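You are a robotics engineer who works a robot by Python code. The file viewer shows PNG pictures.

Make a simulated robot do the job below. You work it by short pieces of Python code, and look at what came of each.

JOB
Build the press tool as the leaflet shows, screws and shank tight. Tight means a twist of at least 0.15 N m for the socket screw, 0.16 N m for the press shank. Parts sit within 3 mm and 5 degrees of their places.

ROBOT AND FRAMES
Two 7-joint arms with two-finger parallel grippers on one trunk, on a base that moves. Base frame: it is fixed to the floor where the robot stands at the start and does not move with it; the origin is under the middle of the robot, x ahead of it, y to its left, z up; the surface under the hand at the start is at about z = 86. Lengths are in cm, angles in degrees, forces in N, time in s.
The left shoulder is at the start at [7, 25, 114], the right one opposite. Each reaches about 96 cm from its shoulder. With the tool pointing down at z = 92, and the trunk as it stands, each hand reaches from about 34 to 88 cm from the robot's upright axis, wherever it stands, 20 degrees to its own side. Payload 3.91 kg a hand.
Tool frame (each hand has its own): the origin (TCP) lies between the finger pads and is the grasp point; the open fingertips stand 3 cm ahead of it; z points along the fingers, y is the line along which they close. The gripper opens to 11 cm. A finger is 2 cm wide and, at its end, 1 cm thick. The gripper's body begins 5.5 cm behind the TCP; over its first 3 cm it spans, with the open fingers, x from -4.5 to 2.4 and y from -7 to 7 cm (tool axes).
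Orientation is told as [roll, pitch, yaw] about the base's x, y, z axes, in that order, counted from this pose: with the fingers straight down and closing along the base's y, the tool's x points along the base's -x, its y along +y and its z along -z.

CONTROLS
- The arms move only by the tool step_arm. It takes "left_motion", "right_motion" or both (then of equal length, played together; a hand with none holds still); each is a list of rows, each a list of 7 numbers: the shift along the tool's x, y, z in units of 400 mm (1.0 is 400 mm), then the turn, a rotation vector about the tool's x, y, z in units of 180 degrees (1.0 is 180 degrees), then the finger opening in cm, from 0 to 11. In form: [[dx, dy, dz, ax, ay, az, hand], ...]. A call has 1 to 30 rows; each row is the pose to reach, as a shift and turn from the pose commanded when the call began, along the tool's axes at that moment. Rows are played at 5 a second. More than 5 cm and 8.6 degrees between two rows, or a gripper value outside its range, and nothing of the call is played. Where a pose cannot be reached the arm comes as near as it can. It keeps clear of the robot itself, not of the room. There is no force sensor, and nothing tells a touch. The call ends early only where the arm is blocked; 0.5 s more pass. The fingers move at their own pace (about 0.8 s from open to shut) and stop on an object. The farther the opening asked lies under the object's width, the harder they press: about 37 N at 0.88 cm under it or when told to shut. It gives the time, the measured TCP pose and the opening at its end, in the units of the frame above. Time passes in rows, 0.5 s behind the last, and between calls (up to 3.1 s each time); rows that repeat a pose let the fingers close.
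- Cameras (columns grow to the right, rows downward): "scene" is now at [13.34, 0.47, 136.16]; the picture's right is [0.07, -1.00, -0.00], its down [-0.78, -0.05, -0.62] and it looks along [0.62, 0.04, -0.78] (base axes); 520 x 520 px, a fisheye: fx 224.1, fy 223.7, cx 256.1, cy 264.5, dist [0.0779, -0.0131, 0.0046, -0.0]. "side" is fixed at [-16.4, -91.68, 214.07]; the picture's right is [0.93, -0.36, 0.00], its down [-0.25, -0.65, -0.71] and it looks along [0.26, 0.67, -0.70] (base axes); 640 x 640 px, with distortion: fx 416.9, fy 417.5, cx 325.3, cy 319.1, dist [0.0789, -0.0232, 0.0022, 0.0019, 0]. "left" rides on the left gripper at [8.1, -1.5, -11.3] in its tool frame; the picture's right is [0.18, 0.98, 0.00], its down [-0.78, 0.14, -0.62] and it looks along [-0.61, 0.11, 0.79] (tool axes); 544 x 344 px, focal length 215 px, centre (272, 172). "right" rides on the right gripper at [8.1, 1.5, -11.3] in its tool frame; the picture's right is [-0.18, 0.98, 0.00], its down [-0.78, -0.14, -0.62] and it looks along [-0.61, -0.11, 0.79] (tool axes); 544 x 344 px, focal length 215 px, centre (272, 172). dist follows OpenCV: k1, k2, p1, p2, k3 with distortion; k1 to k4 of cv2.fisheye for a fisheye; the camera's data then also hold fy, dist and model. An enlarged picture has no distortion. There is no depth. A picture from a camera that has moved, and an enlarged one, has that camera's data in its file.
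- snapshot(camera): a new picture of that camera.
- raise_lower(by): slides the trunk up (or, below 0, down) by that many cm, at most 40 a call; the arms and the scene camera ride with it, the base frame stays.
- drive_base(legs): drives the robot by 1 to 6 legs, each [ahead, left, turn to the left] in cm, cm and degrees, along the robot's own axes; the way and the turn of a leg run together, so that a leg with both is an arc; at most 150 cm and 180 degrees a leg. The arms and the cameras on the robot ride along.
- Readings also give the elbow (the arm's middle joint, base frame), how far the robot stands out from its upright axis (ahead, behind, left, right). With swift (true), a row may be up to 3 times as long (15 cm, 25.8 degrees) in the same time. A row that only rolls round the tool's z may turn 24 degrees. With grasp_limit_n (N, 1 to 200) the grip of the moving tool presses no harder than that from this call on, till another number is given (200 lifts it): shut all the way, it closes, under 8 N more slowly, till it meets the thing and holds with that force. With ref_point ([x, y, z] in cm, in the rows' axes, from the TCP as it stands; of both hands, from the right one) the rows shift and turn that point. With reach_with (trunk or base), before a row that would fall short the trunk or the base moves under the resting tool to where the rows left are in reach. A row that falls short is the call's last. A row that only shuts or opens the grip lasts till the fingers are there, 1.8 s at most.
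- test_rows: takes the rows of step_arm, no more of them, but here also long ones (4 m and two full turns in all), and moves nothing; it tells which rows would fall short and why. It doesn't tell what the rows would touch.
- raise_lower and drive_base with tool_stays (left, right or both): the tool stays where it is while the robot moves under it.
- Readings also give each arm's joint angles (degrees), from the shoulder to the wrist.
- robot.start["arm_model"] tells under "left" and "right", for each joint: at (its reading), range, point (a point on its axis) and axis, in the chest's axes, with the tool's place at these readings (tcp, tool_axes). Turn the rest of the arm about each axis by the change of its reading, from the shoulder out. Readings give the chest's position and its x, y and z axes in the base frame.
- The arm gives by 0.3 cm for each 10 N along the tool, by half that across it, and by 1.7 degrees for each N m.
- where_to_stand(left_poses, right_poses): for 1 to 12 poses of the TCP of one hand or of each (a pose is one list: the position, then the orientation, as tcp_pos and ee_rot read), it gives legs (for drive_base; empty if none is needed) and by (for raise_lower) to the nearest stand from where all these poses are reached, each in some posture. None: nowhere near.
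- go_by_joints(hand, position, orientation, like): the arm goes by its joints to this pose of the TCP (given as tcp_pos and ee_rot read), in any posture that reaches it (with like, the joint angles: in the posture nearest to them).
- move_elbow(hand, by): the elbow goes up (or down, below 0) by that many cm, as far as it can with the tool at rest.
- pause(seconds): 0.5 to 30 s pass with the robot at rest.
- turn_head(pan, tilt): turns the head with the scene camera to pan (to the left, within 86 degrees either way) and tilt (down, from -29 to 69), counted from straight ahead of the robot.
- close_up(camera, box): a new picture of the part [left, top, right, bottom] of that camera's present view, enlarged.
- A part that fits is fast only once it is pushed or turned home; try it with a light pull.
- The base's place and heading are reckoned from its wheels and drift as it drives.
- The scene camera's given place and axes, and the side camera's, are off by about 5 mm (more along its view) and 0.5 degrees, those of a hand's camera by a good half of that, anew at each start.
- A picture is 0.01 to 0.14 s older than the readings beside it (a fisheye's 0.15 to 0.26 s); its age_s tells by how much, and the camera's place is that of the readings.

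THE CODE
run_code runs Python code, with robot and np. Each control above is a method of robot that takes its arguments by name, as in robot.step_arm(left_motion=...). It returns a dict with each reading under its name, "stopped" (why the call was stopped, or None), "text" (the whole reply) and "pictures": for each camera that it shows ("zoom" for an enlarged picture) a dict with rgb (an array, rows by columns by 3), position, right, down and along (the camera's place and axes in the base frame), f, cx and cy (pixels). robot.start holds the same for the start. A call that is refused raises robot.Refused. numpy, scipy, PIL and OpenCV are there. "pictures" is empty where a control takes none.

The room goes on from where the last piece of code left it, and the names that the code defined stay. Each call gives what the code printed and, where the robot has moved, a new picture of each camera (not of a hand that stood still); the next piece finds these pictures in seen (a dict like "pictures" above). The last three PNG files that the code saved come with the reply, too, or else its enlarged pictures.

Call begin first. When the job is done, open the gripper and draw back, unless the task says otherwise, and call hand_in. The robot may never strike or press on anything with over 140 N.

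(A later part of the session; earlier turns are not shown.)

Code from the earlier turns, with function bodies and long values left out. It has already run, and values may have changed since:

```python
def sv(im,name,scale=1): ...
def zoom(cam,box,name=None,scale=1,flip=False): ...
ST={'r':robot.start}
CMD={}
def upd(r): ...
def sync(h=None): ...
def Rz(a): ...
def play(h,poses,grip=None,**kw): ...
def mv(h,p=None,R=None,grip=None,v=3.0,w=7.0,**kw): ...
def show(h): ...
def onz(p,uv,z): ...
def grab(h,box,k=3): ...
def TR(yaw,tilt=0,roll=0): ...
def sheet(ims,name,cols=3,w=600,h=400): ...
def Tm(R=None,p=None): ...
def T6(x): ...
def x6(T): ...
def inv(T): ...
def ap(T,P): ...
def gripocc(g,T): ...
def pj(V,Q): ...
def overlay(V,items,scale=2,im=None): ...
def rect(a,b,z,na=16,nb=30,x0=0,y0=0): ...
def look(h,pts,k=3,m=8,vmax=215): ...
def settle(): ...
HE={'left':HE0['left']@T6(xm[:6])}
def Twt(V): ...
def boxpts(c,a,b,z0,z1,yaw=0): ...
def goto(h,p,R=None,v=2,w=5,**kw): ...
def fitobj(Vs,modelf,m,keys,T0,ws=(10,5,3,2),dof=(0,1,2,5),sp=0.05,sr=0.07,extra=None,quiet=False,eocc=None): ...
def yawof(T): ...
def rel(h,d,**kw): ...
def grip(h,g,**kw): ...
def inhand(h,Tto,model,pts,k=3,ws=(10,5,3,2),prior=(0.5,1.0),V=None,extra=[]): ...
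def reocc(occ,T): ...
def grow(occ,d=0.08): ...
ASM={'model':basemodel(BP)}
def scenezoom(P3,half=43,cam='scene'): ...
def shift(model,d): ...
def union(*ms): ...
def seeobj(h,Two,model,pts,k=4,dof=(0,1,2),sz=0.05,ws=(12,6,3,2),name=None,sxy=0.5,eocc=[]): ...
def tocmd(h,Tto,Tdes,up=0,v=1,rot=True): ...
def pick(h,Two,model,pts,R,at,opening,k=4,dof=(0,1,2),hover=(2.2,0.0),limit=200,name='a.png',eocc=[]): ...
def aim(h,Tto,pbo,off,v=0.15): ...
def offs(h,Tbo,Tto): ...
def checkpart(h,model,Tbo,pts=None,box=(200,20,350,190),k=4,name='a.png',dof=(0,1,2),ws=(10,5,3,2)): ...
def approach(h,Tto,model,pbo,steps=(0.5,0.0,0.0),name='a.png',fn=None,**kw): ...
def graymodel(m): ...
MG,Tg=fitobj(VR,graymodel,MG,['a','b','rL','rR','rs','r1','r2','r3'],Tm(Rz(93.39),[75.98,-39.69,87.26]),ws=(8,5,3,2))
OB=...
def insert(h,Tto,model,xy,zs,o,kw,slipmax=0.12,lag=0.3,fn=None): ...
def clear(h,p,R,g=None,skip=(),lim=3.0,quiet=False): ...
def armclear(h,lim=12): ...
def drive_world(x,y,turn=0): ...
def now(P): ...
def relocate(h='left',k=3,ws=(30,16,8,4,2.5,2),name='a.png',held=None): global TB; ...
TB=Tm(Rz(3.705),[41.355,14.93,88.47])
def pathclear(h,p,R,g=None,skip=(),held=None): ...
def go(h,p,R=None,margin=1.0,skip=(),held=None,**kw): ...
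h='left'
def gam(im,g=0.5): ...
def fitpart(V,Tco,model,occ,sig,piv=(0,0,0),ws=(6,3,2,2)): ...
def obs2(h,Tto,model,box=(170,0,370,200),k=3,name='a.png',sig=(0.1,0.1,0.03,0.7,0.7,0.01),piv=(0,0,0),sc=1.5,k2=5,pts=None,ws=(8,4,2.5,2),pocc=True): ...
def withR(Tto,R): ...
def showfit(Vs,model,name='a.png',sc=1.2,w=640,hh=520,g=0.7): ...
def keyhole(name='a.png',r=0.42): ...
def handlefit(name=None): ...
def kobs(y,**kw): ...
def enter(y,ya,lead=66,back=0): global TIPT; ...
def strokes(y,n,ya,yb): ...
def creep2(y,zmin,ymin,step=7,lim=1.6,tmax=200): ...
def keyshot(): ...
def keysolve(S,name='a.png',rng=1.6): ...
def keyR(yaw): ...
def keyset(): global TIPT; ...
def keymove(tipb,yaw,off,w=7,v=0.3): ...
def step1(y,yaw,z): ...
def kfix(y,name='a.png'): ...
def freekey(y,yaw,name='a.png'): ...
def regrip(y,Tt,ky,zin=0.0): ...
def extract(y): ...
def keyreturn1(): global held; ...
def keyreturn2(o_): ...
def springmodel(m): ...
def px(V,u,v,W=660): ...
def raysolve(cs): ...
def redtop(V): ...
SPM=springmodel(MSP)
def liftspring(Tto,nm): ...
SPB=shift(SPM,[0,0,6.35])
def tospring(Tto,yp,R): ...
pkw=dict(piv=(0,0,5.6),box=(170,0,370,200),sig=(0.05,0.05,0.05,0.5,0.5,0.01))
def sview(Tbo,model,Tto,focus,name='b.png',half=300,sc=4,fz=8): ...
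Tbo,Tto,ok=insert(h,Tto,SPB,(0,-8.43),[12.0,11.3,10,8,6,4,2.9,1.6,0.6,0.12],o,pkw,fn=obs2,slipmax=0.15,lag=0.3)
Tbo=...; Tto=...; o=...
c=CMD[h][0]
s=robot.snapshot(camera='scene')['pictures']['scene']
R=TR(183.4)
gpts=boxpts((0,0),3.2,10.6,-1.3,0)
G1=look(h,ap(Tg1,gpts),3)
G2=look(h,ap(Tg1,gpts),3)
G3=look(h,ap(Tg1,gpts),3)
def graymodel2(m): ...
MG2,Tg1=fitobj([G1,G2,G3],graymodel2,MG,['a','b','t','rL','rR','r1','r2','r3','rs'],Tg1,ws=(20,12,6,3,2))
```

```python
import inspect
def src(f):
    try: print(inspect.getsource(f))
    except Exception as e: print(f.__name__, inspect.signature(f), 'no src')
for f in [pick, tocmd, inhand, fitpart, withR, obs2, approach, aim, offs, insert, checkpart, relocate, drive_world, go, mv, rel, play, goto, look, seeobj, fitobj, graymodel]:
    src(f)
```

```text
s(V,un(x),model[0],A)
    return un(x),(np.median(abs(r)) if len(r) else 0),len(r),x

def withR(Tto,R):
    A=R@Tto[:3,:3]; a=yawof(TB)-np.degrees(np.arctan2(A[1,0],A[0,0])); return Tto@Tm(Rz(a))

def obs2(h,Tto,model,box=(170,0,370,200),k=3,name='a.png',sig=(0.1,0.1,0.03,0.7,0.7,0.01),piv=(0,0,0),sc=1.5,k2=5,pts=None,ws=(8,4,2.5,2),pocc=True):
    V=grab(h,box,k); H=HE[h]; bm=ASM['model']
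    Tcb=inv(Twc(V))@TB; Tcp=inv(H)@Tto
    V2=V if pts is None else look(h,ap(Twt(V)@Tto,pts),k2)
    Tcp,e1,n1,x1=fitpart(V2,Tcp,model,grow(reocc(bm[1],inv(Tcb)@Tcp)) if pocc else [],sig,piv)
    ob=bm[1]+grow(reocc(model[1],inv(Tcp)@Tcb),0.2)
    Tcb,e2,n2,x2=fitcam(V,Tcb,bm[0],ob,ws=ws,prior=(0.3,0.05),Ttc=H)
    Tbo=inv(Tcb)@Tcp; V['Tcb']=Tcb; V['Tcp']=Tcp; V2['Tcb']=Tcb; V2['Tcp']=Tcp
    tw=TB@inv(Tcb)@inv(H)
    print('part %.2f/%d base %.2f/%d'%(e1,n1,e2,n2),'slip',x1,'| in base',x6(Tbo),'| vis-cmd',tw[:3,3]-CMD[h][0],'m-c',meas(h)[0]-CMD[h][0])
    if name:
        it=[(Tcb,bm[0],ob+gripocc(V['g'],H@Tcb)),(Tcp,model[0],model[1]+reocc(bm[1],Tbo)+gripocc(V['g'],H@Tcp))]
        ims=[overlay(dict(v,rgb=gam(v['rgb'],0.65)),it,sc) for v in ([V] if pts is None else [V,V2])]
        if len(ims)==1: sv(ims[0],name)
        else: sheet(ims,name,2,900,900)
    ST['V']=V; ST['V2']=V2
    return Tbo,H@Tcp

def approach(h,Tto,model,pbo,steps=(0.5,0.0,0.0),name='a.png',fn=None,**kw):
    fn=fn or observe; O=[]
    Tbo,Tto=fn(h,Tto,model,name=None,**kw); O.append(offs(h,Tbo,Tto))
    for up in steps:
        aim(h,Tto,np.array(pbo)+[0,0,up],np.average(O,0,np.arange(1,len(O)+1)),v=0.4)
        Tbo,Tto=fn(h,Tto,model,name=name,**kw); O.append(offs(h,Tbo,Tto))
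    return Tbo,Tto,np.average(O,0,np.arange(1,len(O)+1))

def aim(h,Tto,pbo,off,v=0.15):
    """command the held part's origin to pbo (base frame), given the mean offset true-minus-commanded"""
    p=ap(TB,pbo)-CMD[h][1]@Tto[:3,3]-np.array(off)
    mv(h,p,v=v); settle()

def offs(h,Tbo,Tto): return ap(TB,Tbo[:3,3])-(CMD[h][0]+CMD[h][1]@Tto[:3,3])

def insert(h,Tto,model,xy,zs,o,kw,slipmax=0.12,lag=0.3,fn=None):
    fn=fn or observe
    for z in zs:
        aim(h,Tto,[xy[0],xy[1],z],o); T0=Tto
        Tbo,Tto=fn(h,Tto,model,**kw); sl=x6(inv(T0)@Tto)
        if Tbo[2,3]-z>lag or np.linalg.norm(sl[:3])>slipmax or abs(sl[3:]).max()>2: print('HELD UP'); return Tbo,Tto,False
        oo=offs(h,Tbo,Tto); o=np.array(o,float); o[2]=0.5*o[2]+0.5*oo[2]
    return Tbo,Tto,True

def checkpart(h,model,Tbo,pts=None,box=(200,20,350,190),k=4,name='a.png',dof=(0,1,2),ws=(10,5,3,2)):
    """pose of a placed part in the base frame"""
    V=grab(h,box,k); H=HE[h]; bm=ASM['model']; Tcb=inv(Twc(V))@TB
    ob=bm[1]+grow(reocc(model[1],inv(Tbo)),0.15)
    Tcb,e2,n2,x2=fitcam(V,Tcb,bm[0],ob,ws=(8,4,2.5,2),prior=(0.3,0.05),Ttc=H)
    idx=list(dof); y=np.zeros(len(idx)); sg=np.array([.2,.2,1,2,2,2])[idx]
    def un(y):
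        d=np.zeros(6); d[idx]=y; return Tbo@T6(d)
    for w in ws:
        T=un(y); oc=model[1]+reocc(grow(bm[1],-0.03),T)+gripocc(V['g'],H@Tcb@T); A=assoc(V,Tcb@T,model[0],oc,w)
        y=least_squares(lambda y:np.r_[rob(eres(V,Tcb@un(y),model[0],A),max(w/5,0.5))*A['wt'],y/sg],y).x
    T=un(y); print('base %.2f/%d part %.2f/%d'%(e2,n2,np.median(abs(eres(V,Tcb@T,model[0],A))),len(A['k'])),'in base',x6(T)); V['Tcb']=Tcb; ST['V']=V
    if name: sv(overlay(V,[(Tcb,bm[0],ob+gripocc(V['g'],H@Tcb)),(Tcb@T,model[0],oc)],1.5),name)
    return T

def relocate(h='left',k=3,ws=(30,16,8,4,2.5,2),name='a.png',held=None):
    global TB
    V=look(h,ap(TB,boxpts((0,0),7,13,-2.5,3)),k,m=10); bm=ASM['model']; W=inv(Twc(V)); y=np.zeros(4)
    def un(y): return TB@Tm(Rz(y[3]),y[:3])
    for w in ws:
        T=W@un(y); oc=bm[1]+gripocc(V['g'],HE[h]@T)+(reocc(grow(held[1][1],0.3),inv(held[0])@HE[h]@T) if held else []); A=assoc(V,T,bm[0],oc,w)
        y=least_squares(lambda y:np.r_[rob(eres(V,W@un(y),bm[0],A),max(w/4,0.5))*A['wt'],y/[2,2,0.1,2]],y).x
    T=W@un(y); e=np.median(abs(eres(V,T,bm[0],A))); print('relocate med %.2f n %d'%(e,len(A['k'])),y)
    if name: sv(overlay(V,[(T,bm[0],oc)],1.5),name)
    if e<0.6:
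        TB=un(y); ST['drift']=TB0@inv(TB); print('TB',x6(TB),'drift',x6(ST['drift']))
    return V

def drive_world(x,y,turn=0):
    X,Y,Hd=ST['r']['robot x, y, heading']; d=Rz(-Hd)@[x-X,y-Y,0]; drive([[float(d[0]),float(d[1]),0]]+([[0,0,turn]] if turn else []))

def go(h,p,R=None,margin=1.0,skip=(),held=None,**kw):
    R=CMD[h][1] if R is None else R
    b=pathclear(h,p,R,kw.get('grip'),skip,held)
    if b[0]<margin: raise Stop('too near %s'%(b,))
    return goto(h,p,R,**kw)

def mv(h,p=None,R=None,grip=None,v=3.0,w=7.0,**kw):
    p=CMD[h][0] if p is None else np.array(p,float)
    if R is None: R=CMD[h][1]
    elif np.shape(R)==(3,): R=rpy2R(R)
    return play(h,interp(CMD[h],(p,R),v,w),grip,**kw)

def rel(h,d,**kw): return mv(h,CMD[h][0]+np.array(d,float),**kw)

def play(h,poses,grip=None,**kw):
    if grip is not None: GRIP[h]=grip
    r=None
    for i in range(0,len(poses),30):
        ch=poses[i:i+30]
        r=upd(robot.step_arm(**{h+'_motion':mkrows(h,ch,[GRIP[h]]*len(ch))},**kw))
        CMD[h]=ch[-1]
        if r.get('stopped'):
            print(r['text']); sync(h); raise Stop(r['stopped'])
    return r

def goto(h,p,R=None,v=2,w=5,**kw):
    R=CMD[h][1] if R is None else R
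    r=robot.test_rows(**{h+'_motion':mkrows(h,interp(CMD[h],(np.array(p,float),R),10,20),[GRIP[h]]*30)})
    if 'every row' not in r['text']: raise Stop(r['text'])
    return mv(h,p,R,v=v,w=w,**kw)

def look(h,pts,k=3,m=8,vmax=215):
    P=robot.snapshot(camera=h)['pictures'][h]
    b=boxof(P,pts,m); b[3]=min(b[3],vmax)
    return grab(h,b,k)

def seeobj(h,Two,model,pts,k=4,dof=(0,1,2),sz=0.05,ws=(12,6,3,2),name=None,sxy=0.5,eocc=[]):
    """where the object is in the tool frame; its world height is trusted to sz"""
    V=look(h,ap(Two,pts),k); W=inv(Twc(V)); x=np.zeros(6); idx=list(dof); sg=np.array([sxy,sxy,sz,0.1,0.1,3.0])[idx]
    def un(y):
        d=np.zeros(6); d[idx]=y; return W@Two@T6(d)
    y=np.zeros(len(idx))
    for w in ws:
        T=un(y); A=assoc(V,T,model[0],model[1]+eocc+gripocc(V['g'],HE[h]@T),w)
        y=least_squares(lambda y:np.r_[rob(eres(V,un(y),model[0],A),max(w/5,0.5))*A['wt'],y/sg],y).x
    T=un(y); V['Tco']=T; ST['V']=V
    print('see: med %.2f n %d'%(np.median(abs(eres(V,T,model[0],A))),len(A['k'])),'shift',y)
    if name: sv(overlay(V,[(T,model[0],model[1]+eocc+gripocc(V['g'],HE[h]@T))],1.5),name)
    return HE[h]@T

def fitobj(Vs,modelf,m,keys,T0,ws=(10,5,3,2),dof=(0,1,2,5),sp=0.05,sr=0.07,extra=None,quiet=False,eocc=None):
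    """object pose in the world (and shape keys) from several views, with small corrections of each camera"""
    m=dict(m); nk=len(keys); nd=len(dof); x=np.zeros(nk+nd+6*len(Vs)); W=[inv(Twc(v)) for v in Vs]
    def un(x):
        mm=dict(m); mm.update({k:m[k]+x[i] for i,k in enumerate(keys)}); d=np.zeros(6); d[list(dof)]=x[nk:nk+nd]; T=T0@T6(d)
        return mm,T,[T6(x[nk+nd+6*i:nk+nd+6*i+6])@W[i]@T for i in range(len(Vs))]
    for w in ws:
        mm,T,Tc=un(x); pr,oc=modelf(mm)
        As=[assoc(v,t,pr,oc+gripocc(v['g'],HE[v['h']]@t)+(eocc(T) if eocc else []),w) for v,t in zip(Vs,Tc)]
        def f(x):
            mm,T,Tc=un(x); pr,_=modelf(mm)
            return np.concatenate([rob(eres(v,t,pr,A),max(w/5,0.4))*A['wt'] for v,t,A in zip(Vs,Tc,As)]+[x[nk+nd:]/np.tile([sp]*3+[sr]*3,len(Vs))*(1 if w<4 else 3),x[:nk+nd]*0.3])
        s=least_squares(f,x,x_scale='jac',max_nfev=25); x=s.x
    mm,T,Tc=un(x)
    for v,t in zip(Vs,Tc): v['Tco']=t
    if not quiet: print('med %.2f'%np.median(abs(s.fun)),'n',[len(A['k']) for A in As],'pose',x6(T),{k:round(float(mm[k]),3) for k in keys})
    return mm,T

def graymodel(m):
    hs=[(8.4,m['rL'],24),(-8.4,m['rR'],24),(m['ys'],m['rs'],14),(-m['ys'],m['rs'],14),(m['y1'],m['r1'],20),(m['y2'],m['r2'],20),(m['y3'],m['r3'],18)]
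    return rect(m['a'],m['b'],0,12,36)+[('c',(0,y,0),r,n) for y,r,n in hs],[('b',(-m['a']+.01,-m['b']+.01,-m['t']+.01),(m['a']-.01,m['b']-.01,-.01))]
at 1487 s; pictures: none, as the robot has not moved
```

```python
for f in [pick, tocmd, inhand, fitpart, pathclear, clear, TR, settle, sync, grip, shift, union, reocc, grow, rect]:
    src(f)
print(MG2); print(x6(Tg1)); print(OB.keys())
```

```text
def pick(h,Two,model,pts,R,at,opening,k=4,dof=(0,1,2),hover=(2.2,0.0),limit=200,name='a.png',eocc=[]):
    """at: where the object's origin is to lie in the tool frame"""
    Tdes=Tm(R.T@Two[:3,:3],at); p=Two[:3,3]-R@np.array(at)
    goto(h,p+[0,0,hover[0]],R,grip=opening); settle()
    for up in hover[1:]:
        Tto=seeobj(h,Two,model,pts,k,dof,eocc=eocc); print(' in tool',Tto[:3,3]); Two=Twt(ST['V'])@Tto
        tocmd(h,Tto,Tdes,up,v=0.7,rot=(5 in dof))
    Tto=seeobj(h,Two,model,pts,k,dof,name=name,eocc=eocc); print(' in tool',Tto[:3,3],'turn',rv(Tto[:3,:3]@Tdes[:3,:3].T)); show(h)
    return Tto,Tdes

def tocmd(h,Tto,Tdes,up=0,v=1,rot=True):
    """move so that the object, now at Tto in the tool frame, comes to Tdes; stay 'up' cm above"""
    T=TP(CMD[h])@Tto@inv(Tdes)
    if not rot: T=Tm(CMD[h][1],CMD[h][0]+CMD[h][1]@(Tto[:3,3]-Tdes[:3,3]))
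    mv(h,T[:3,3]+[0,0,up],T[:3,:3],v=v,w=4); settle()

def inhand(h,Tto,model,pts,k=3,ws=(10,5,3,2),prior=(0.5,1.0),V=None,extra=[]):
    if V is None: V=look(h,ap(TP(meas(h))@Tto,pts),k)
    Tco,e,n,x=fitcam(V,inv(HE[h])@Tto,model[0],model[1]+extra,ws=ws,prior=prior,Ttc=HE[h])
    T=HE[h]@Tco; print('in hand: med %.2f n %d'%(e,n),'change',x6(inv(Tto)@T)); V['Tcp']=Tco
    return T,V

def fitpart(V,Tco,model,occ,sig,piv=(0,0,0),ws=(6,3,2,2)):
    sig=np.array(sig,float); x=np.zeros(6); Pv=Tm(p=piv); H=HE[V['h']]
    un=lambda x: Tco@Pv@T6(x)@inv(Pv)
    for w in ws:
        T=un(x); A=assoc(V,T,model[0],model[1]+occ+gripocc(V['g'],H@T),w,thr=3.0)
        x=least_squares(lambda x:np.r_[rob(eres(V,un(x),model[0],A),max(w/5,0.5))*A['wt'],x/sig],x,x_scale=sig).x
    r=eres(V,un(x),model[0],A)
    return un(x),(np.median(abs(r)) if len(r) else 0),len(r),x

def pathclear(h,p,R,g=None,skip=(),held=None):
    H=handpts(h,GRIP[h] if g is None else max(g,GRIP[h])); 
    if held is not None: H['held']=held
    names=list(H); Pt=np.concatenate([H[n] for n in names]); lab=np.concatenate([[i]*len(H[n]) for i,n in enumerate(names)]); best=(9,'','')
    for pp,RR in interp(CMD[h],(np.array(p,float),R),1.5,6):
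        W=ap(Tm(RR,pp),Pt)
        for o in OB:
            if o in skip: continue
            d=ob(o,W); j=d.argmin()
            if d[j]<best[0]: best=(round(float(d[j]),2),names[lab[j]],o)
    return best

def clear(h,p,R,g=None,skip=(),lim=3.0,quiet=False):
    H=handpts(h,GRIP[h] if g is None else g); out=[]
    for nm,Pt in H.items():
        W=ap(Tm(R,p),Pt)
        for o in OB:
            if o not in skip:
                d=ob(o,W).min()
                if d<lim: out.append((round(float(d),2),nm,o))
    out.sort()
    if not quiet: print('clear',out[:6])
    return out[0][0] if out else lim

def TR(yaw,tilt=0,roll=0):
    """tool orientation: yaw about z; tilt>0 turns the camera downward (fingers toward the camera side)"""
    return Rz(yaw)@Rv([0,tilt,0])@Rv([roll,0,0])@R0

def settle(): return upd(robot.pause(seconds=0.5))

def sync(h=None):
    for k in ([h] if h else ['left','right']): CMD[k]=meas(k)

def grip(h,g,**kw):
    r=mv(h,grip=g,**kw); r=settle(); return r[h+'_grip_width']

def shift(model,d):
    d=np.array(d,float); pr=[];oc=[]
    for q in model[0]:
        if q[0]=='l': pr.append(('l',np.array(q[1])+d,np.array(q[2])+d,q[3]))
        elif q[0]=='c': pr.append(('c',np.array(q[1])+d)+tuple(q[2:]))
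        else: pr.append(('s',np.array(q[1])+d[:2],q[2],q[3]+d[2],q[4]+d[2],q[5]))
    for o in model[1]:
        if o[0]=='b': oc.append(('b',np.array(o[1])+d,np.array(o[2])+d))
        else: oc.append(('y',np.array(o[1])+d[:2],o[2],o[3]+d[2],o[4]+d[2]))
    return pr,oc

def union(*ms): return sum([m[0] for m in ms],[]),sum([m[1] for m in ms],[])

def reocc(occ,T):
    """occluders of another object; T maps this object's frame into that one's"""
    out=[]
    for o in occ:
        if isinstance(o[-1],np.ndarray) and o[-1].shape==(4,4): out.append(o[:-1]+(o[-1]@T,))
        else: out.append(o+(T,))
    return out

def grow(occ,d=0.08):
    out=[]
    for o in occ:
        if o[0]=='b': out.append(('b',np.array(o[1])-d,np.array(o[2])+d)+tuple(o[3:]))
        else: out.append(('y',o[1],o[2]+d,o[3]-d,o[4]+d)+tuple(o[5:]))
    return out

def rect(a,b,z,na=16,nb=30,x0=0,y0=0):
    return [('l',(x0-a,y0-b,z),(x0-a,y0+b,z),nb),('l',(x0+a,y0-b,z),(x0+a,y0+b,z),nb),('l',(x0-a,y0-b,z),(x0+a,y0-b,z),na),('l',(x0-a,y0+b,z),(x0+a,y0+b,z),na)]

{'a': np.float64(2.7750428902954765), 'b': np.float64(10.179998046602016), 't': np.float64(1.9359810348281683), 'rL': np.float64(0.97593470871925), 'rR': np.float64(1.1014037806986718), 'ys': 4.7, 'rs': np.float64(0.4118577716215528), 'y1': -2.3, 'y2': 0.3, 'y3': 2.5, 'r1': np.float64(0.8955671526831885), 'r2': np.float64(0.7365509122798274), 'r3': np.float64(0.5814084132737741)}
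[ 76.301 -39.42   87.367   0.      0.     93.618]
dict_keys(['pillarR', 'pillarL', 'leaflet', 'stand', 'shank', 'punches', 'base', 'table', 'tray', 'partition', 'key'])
at 1487 s; pictures: none, as the robot has not moved
```

```python
MG2['t']=1.35; GM=graymodel(MG2); h='left'
Rg=TR(183.62)
goto(h,[76.3,-39.4,98],TR(140,-8),v=2,w=7); goto(h,[76.3,-39.4,96],Rg,v=2,w=7); settle(); show(h)
print(ST['r']['text'][:1200])
gp=boxpts((0,0),2.9,10.3,-1.4,0)
Tto=seeobj(h,Tg1,GM,gp,3,(0,1,5),name='a.png'); print(x6(Twt(ST['V'])@Tto))
```

```text
left t 1491.5 p [ 76.36 -39.48  96.01] rpy [0.0, 0.1, -176.4] g 7.99 | m-c [ 0.06 -0.08  0.01] [ 0.01 -0.1  -0.02] | q [75.1, 13.3, -87.0, 65.9, -103.4, 83.5, 56.2] el [51.88, -11.21, 119.62] chest [7.71, -44.09, 129.77]
clock: 1491.5
left_tcp_pos: [76.36, -39.48, 96.01]
left_ee_rot: [0.0, 0.1, -176.4]
left_grip_width: 7.99
left_joint angles: [75.1, 13.3, -87.0, 65.9, -103.4, 83.5, 56.2]
left_elbow: [51.88, -11.21, 119.62]
right_tcp_pos: [55.08, -74.9, 112.89]
right_ee_rot: [0.1, -0.2, -59.7]
right_grip_width: 11.02
right_joint angles: [75.5, 64.8, -69.0, 122.5, -91.4, 99.8, -63.4]
right_elbow: [32.95, -104.73, 126.07]
trunk travel left (down, up): [-73.3, 20.7]
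robot x, y, heading: [7.0, -43.99, 0.4]
stands out: [79.9, 29.0, 39.6, 68.4]
chest position: [7.71, -44.09, 129.77]
chest axes: [[1.0, 0.0084, -0.0041], [-0.0084, 1.0, 0.0012], [0.0041, -0.0012, 1.0]]
head pan, tilt: [-0.1, 52.1]
see: med 0.37 n 186 shift [ 0.075  0.083 -0.039]
[ 76.213 -39.35   87.367   0.      0.     93.579]
at 1491 s; pictures: scene, left, side, a.png
```

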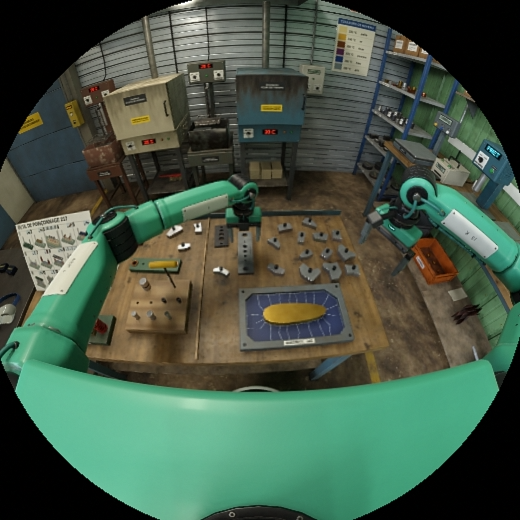

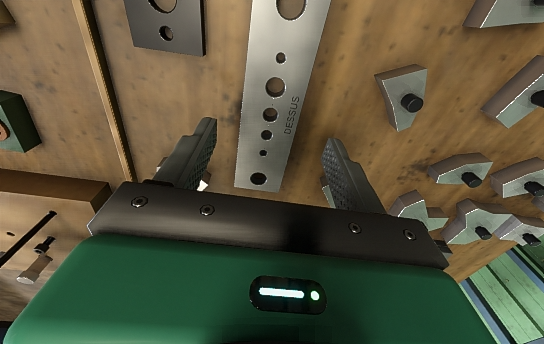

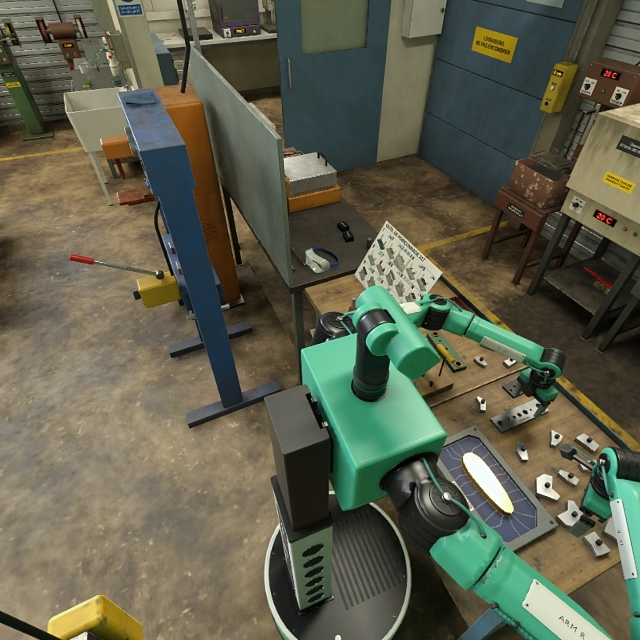

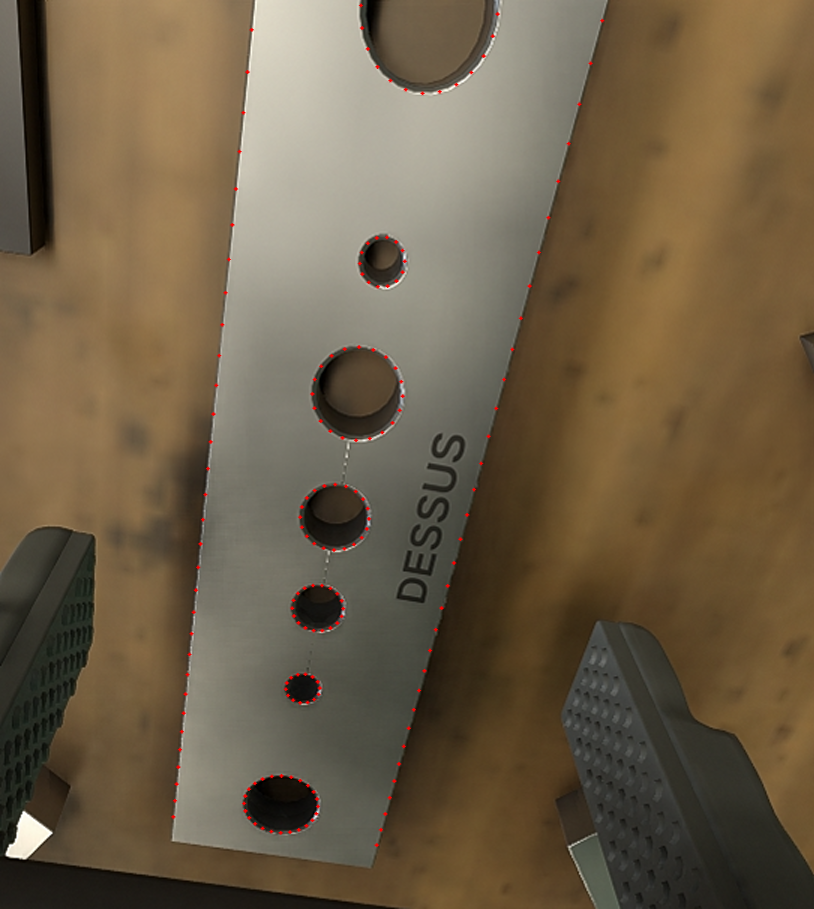

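```python
V=ST['V']; Tg1=Twt(V)@Tto
P=seen['left']
print('black corner',onz(P,(203,55),86.8), onz(P,(133,45),86.8))
from PIL import Image, ImageDraw
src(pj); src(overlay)
ims=[]
for t in (1.2,1.4,1.6):
    pr=[('c',(0,y,-t),r,30) for y,r in [(-2.3,MG2['r1']),(0.3,MG2['r2']),(2.5,MG2['r3'])]]
    im=overlay(dict(V,rgb=gam(V['rgb'],0.6)),[(V['Tco'],pr,[])],3)
    im=np.array(im); print(im.shape); ims.append(im[640:1300,560:860])
sv(np.hstack(ims),'a.png')
```

```text
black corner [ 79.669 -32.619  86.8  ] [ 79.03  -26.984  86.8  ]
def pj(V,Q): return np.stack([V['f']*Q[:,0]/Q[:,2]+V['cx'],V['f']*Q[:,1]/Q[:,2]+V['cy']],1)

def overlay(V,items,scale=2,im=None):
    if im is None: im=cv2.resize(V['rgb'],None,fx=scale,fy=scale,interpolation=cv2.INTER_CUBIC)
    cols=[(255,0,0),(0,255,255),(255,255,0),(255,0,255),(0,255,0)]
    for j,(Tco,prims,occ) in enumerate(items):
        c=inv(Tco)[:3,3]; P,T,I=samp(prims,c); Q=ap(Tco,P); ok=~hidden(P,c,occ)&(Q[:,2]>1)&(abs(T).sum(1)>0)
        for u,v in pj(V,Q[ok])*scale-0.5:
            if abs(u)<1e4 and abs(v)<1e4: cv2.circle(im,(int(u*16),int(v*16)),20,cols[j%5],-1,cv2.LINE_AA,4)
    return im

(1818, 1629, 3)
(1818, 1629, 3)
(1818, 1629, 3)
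at 1491 s; pictures: a.png
```

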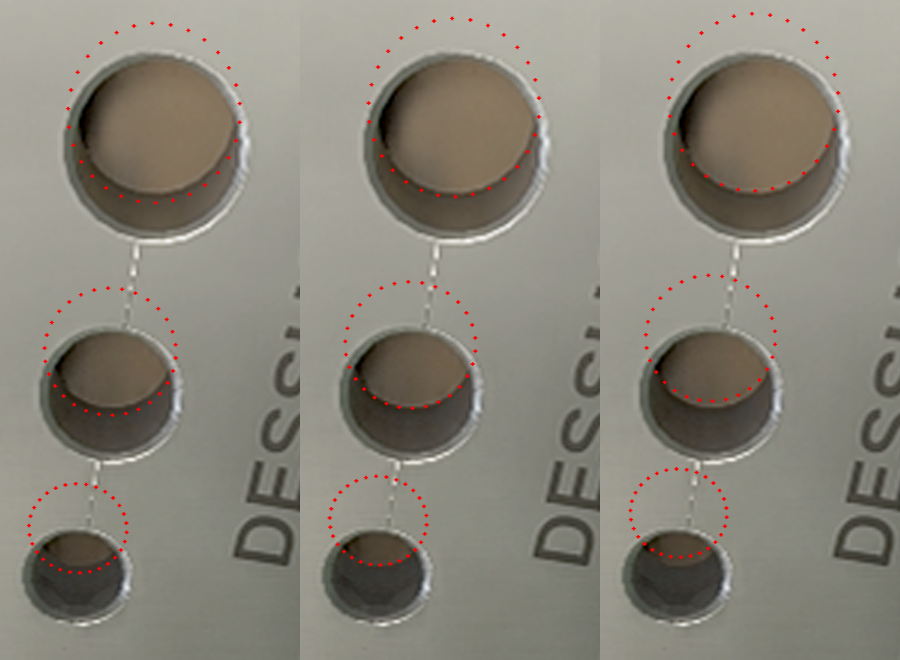

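```python
Rg=TR(yawof(Tg1)+90)
gp2=boxpts((0,0),2.9,10.3,-1.4,0)
Tto,Tdes=pick(h,Tg1,GM,gp2,Rg,(0.1,0,1.78),8.0,k=3,dof=(0,1,5),hover=(2.5,0.6,0.0))
```

```text
see: med 0.52 n 146 shift [ 0.026 -0.077  0.074]
 in tool [ 0.087 -0.063  4.254]
see: med 0.51 n 131 shift [-0.189 -0.058 -0.054]
 in tool [0.067 0.073 2.403]
see: med 0.44 n 124 shift [0.023 0.128 0.082]
 in tool [ 0.074 -0.01   1.758] turn [-0.087 -0.06  -0.086]
left t 1495.9 p [ 76.11 -39.48  89.15] rpy [-0.1, 0.1, -176.4] g 7.99 | m-c [ 0.036 -0.113 -0.   ] [ 0.23 -0.31 -0.02] | q [70.3, 11.5, -89.0, 61.0, -105.9, 78.0, 54.1] el [51.13, -12.71, 116.54] chest [7.7, -44.09, 129.77]
at 1496 s; pictures: scene, left, side, a.png
```

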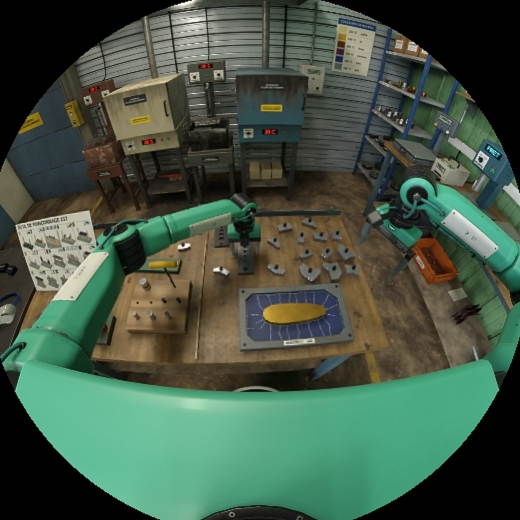

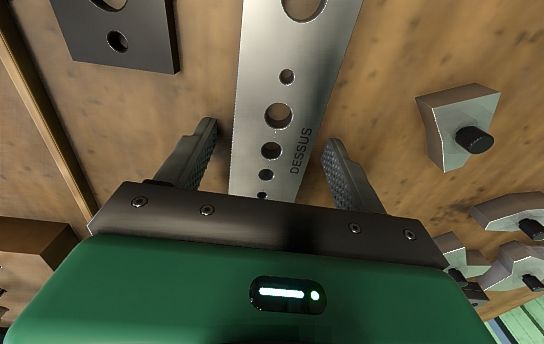

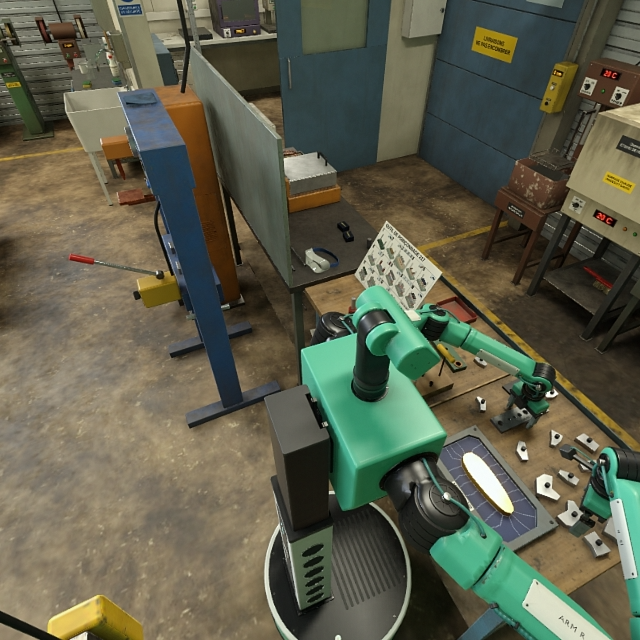

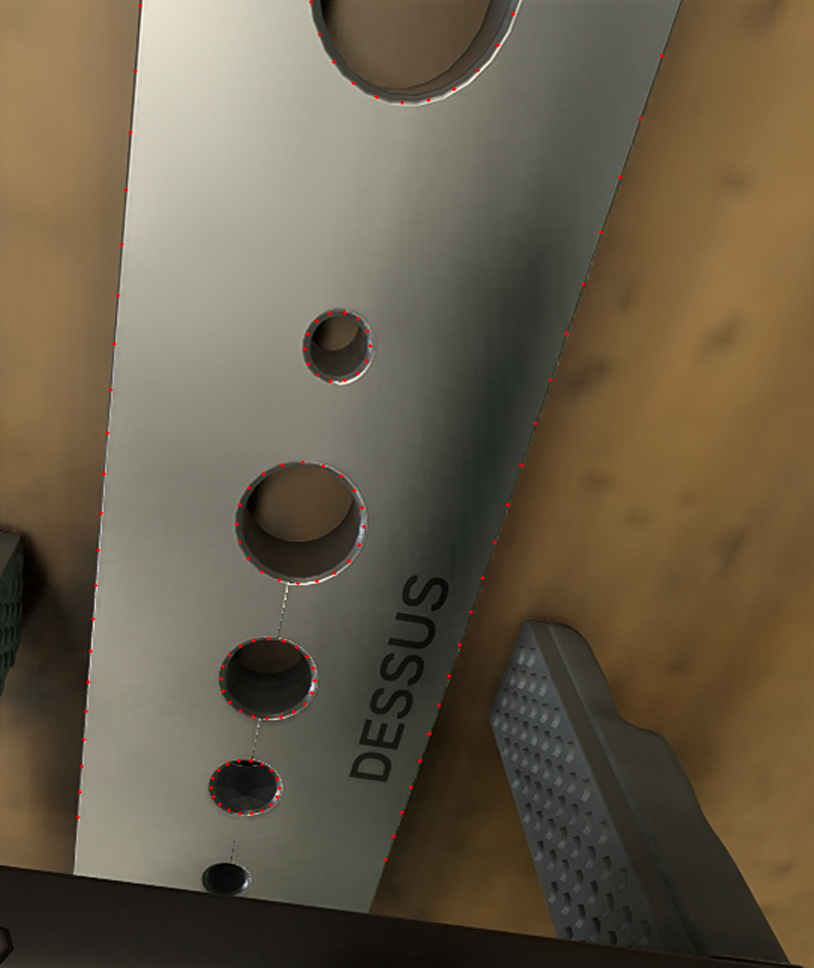

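```python
print(grip(h,6.0)); print(grip(h,0.0)); 
T0=Tto
Tto,V=inhand(h,Tto,GM,gp2,k=3,prior=(0.3,0.3))
rel(h,[0,0,1.2],v=0.4); settle(); show(h)
Tto,V=inhand(h,Tto,GM,gp2,k=3,prior=(0.3,1.0)); print(x6(Tto))
rel(h,[0,0,4],v=1); settle(); show(h)
Tto,V=inhand(h,Tto,GM,gp2,k=3,prior=(0.3,1.0)); print(x6(Tto))
sv(overlay(V,[(V['Tcp'],GM[0],GM[1]+gripocc(V['g'],Tto))],1.5),'a.png')
```

```text
5.98
5.58
in hand: med 0.50 n 114 change [ 0.011 -0.01  -0.013  0.168  0.119 -0.124]
left t 1500.0 p [ 76.08 -39.36  90.23] rpy [-0.2, 0.0, -176.4] g 5.58 | m-c [ 0.006  0.007 -0.12 ] [ 0.32 -0.2  -0.02] | q [71.2, 12.0, -88.7, 62.5, -105.5, 79.2, 54.8] el [51.41, -12.33, 116.99] chest [7.87, -44.29, 129.83]
in hand: med 0.47 n 114 change [-0.003 -0.002  0.005  0.081  0.729  0.047]
[   0.086   -0.018    1.766  126.951 -126.974    1.379]
left t 1501.6 p [ 76.04 -39.54  94.49] rpy [-0.2, 0.0, -176.4] g 5.58 | m-c [-0.034 -0.173  0.14 ] [ 0.32 -0.2  -0.02] | q [74.0, 13.2, -87.5, 65.7, -104.0, 82.5, 56.2] el [52.0, -11.48, 119.26] chest [7.86, -44.29, 129.83]
in hand: med 0.37 n 114 change [ 0.008 -0.003  0.007 -0.152  0.989 -0.06 ]
[   0.089   -0.025    1.759  126.435 -126.334    2.296]
at 1502 s; pictures: scene, left, side, a.png
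```

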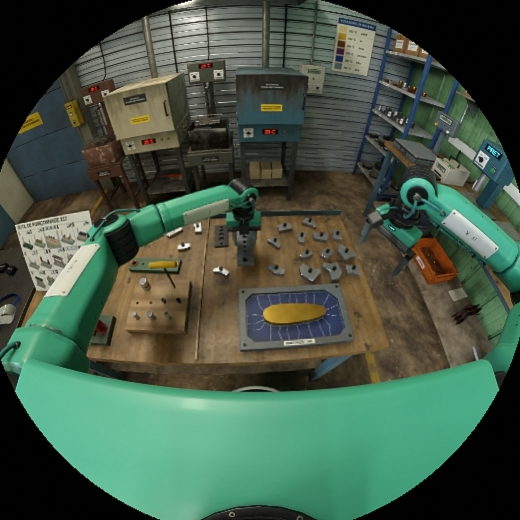

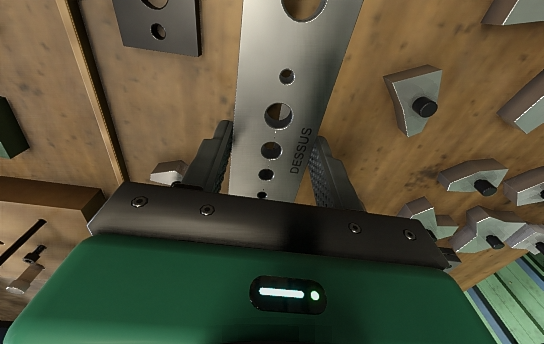

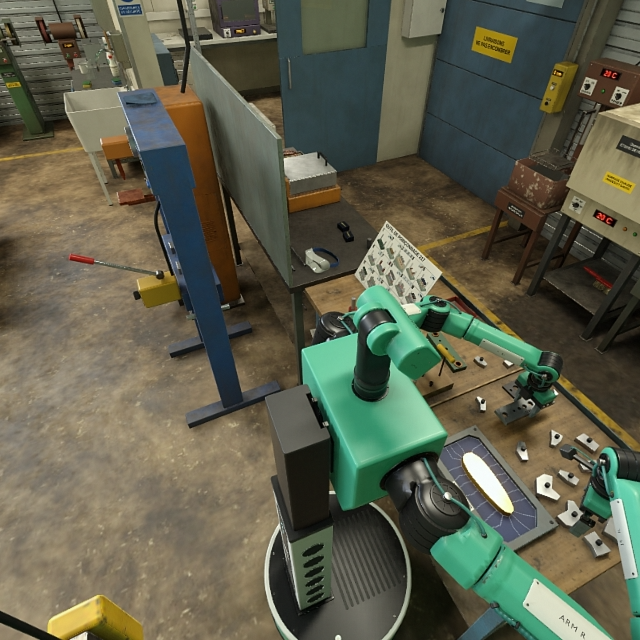

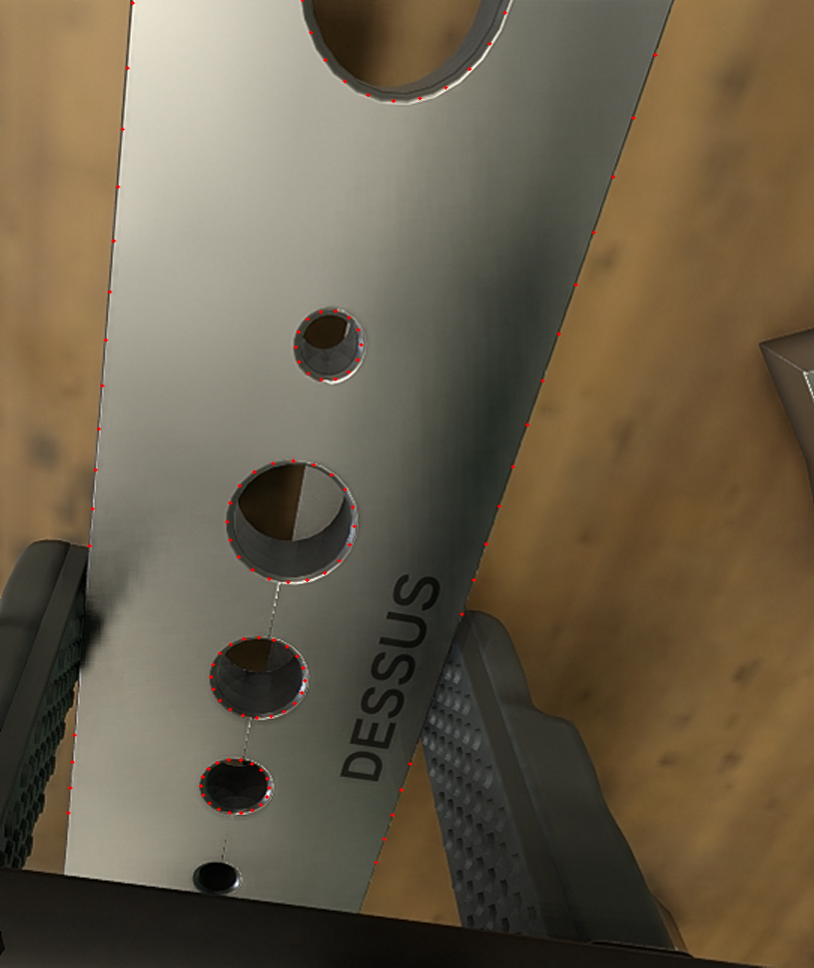

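```python
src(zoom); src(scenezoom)
a=robot.close_up(camera='scene',box=[205,205,285,285])['pictures']['zoom']['rgb']
b=robot.close_up(camera='side',box=[470,360,570,460])['pictures']['zoom']['rgb']
c=robot.close_up(camera='left',box=[235,60,335,160])['pictures']['zoom']['rgb']
sheet([a,b,c],'a.png',3,640,640)
```

```text
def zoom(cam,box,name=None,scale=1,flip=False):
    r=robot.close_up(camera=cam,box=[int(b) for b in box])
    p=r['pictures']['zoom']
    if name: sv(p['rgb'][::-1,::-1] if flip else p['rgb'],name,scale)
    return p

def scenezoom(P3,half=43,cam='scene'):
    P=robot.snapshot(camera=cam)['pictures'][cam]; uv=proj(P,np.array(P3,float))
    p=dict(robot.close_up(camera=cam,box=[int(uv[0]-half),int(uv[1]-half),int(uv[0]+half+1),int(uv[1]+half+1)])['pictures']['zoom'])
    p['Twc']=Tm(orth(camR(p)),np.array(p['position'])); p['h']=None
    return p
at 1502 s; pictures: a.png
```

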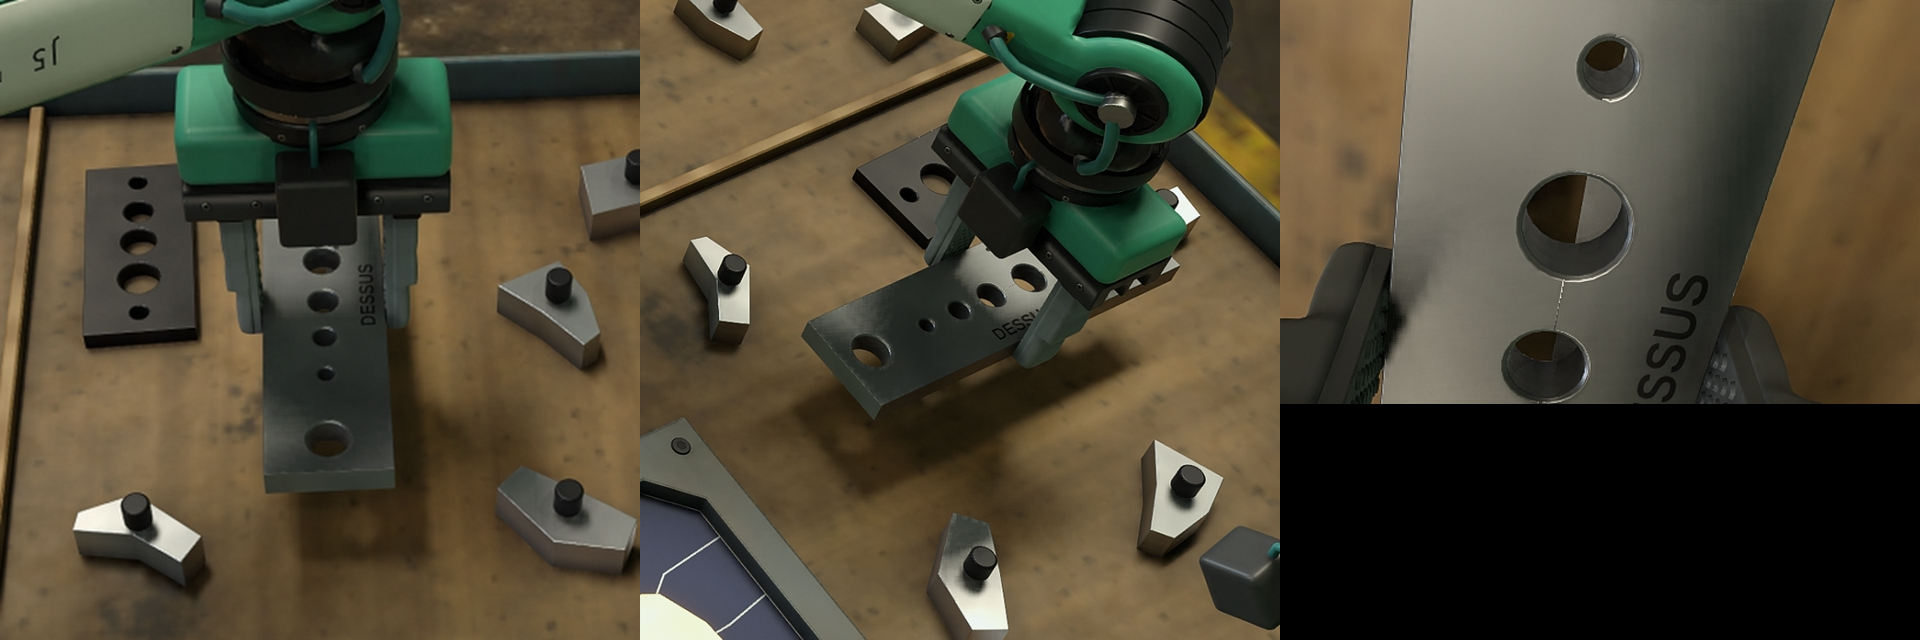

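```python
rel(h,[0,0,6],v=1.5); settle(); show(h)
V=grab(h,(230,55,330,205),5)
Tc=inv(HE[h])@Tto
pr=[('l',(0,-6,-1.35),(0,6,-1.35),60)]
im=overlay(dict(V,rgb=gam(V['rgb'],0.7)),[(Tc,pr,[])],1.5)
sv(im,'a.png')
```

```text
left t 1503.3 p [ 76.06 -39.44 100.45] rpy [-0.2, 0.0, -176.4] g 5.58 | m-c [-0.014 -0.073  0.1  ] [ 0.32 -0.2  -0.02] | q [78.2, 14.6, -85.6, 69.6, -101.5, 87.3, 57.9] el [52.36, -10.26, 122.2] chest [7.86, -44.28, 129.83]
at 1503 s; pictures: scene, left, side, a.png
```

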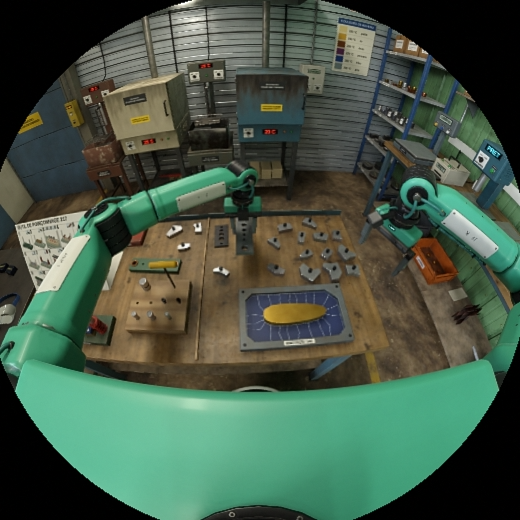

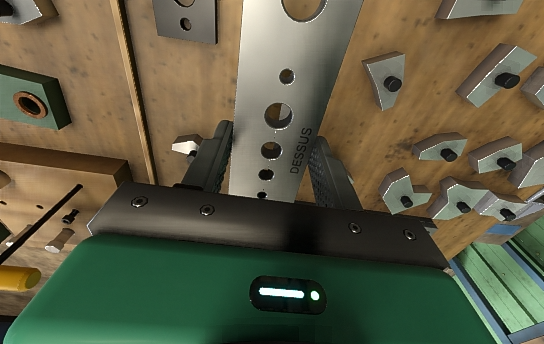

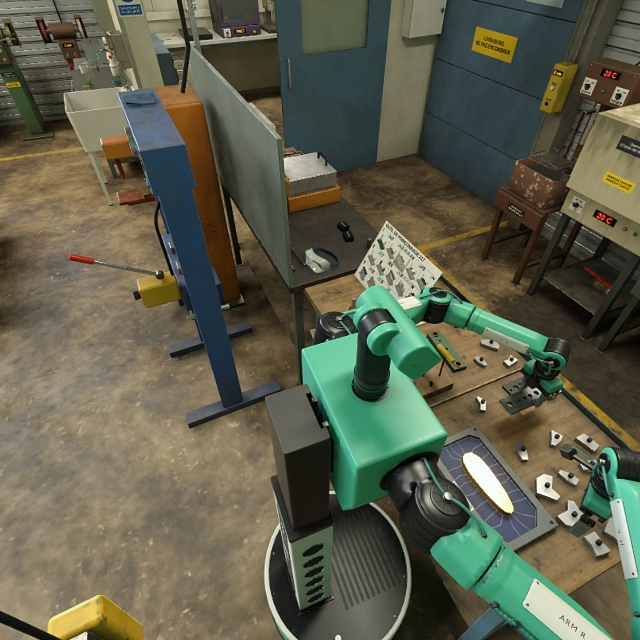

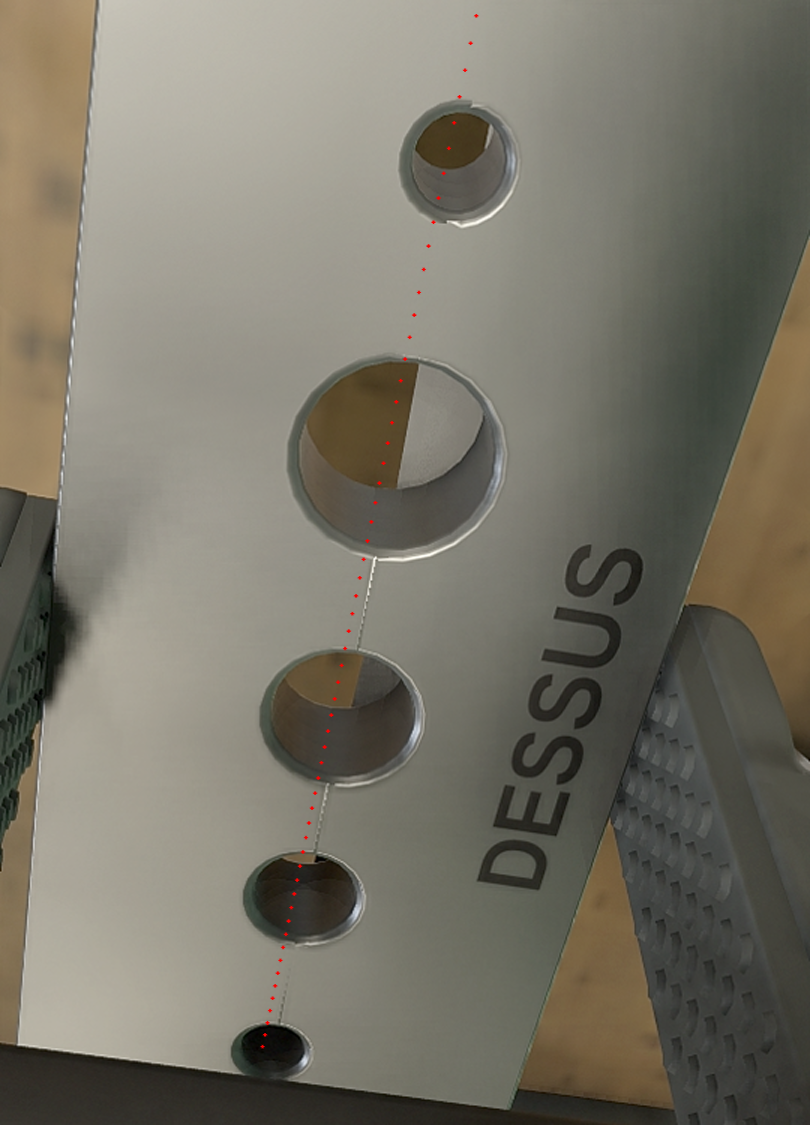

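```python
goto(h,[74,-38,112],v=1.5); goto(h,[62,-24,112],TR(93.7),v=1.5,w=4); settle(); show(h)
Tto,V=inhand(h,Tto,GM,gp2,k=3,prior=(0.3,0.5))
drive_world(-6.7,-24); settle(); sync(); show(h); print(ST['r']['robot x, y, heading'])
r=upd(robot.turn_head(pan=30,tilt=52))
Tto,V=inhand(h,Tto,GM,gp2,k=3,prior=(0.3,0.5)); print(x6(Tto))
```

```text
left t 1510.9 p [ 62.03 -24.06 111.93] rpy [-0.2, 0.0, 93.8] g 5.58 | m-c [ 0.03 -0.06 -0.07] [ 0.01 -0.2   0.1 ] | q [83.4, 44.8, -80.4, 109.6, -93.2, 96.0, -22.5] el [43.45, 7.83, 127.32] chest [7.81, -44.08, 130.36]
in hand: med 0.38 n 114 change [-0.014  0.022 -0.011 -0.163 -0.145  0.098]
robot [-6.6, -23.85, 0.2] L [48.36, -4.66, 112.0] [30.07, 27.51, 127.33] R [40.75, -55.16, 112.92] [18.01, -84.42, 126.22]
left t 1513.7 p [ 48.26  -4.68 111.95] rpy [-0.1, 0.1, 93.1] g 5.58 | m-c [0. 0. 0.] [0. 0. 0.] | q [83.4, 44.8, -80.4, 109.6, -93.1, 96.0, -22.5] el [30.07, 27.51, 127.33] chest [-6.06, -24.1, 130.3]
[-6.59, -23.86, 0.1]
in hand: med 0.31 n 112 change [-0.009 -0.001 -0.012 -0.001 -0.321  0.084]
[   0.069   -0.001    1.781  126.389 -126.697    1.606]
at 1515 s; pictures: scene, right, left, side, 3891_zoom.png, 3896_zoom.png, 3897_zoom.png
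```

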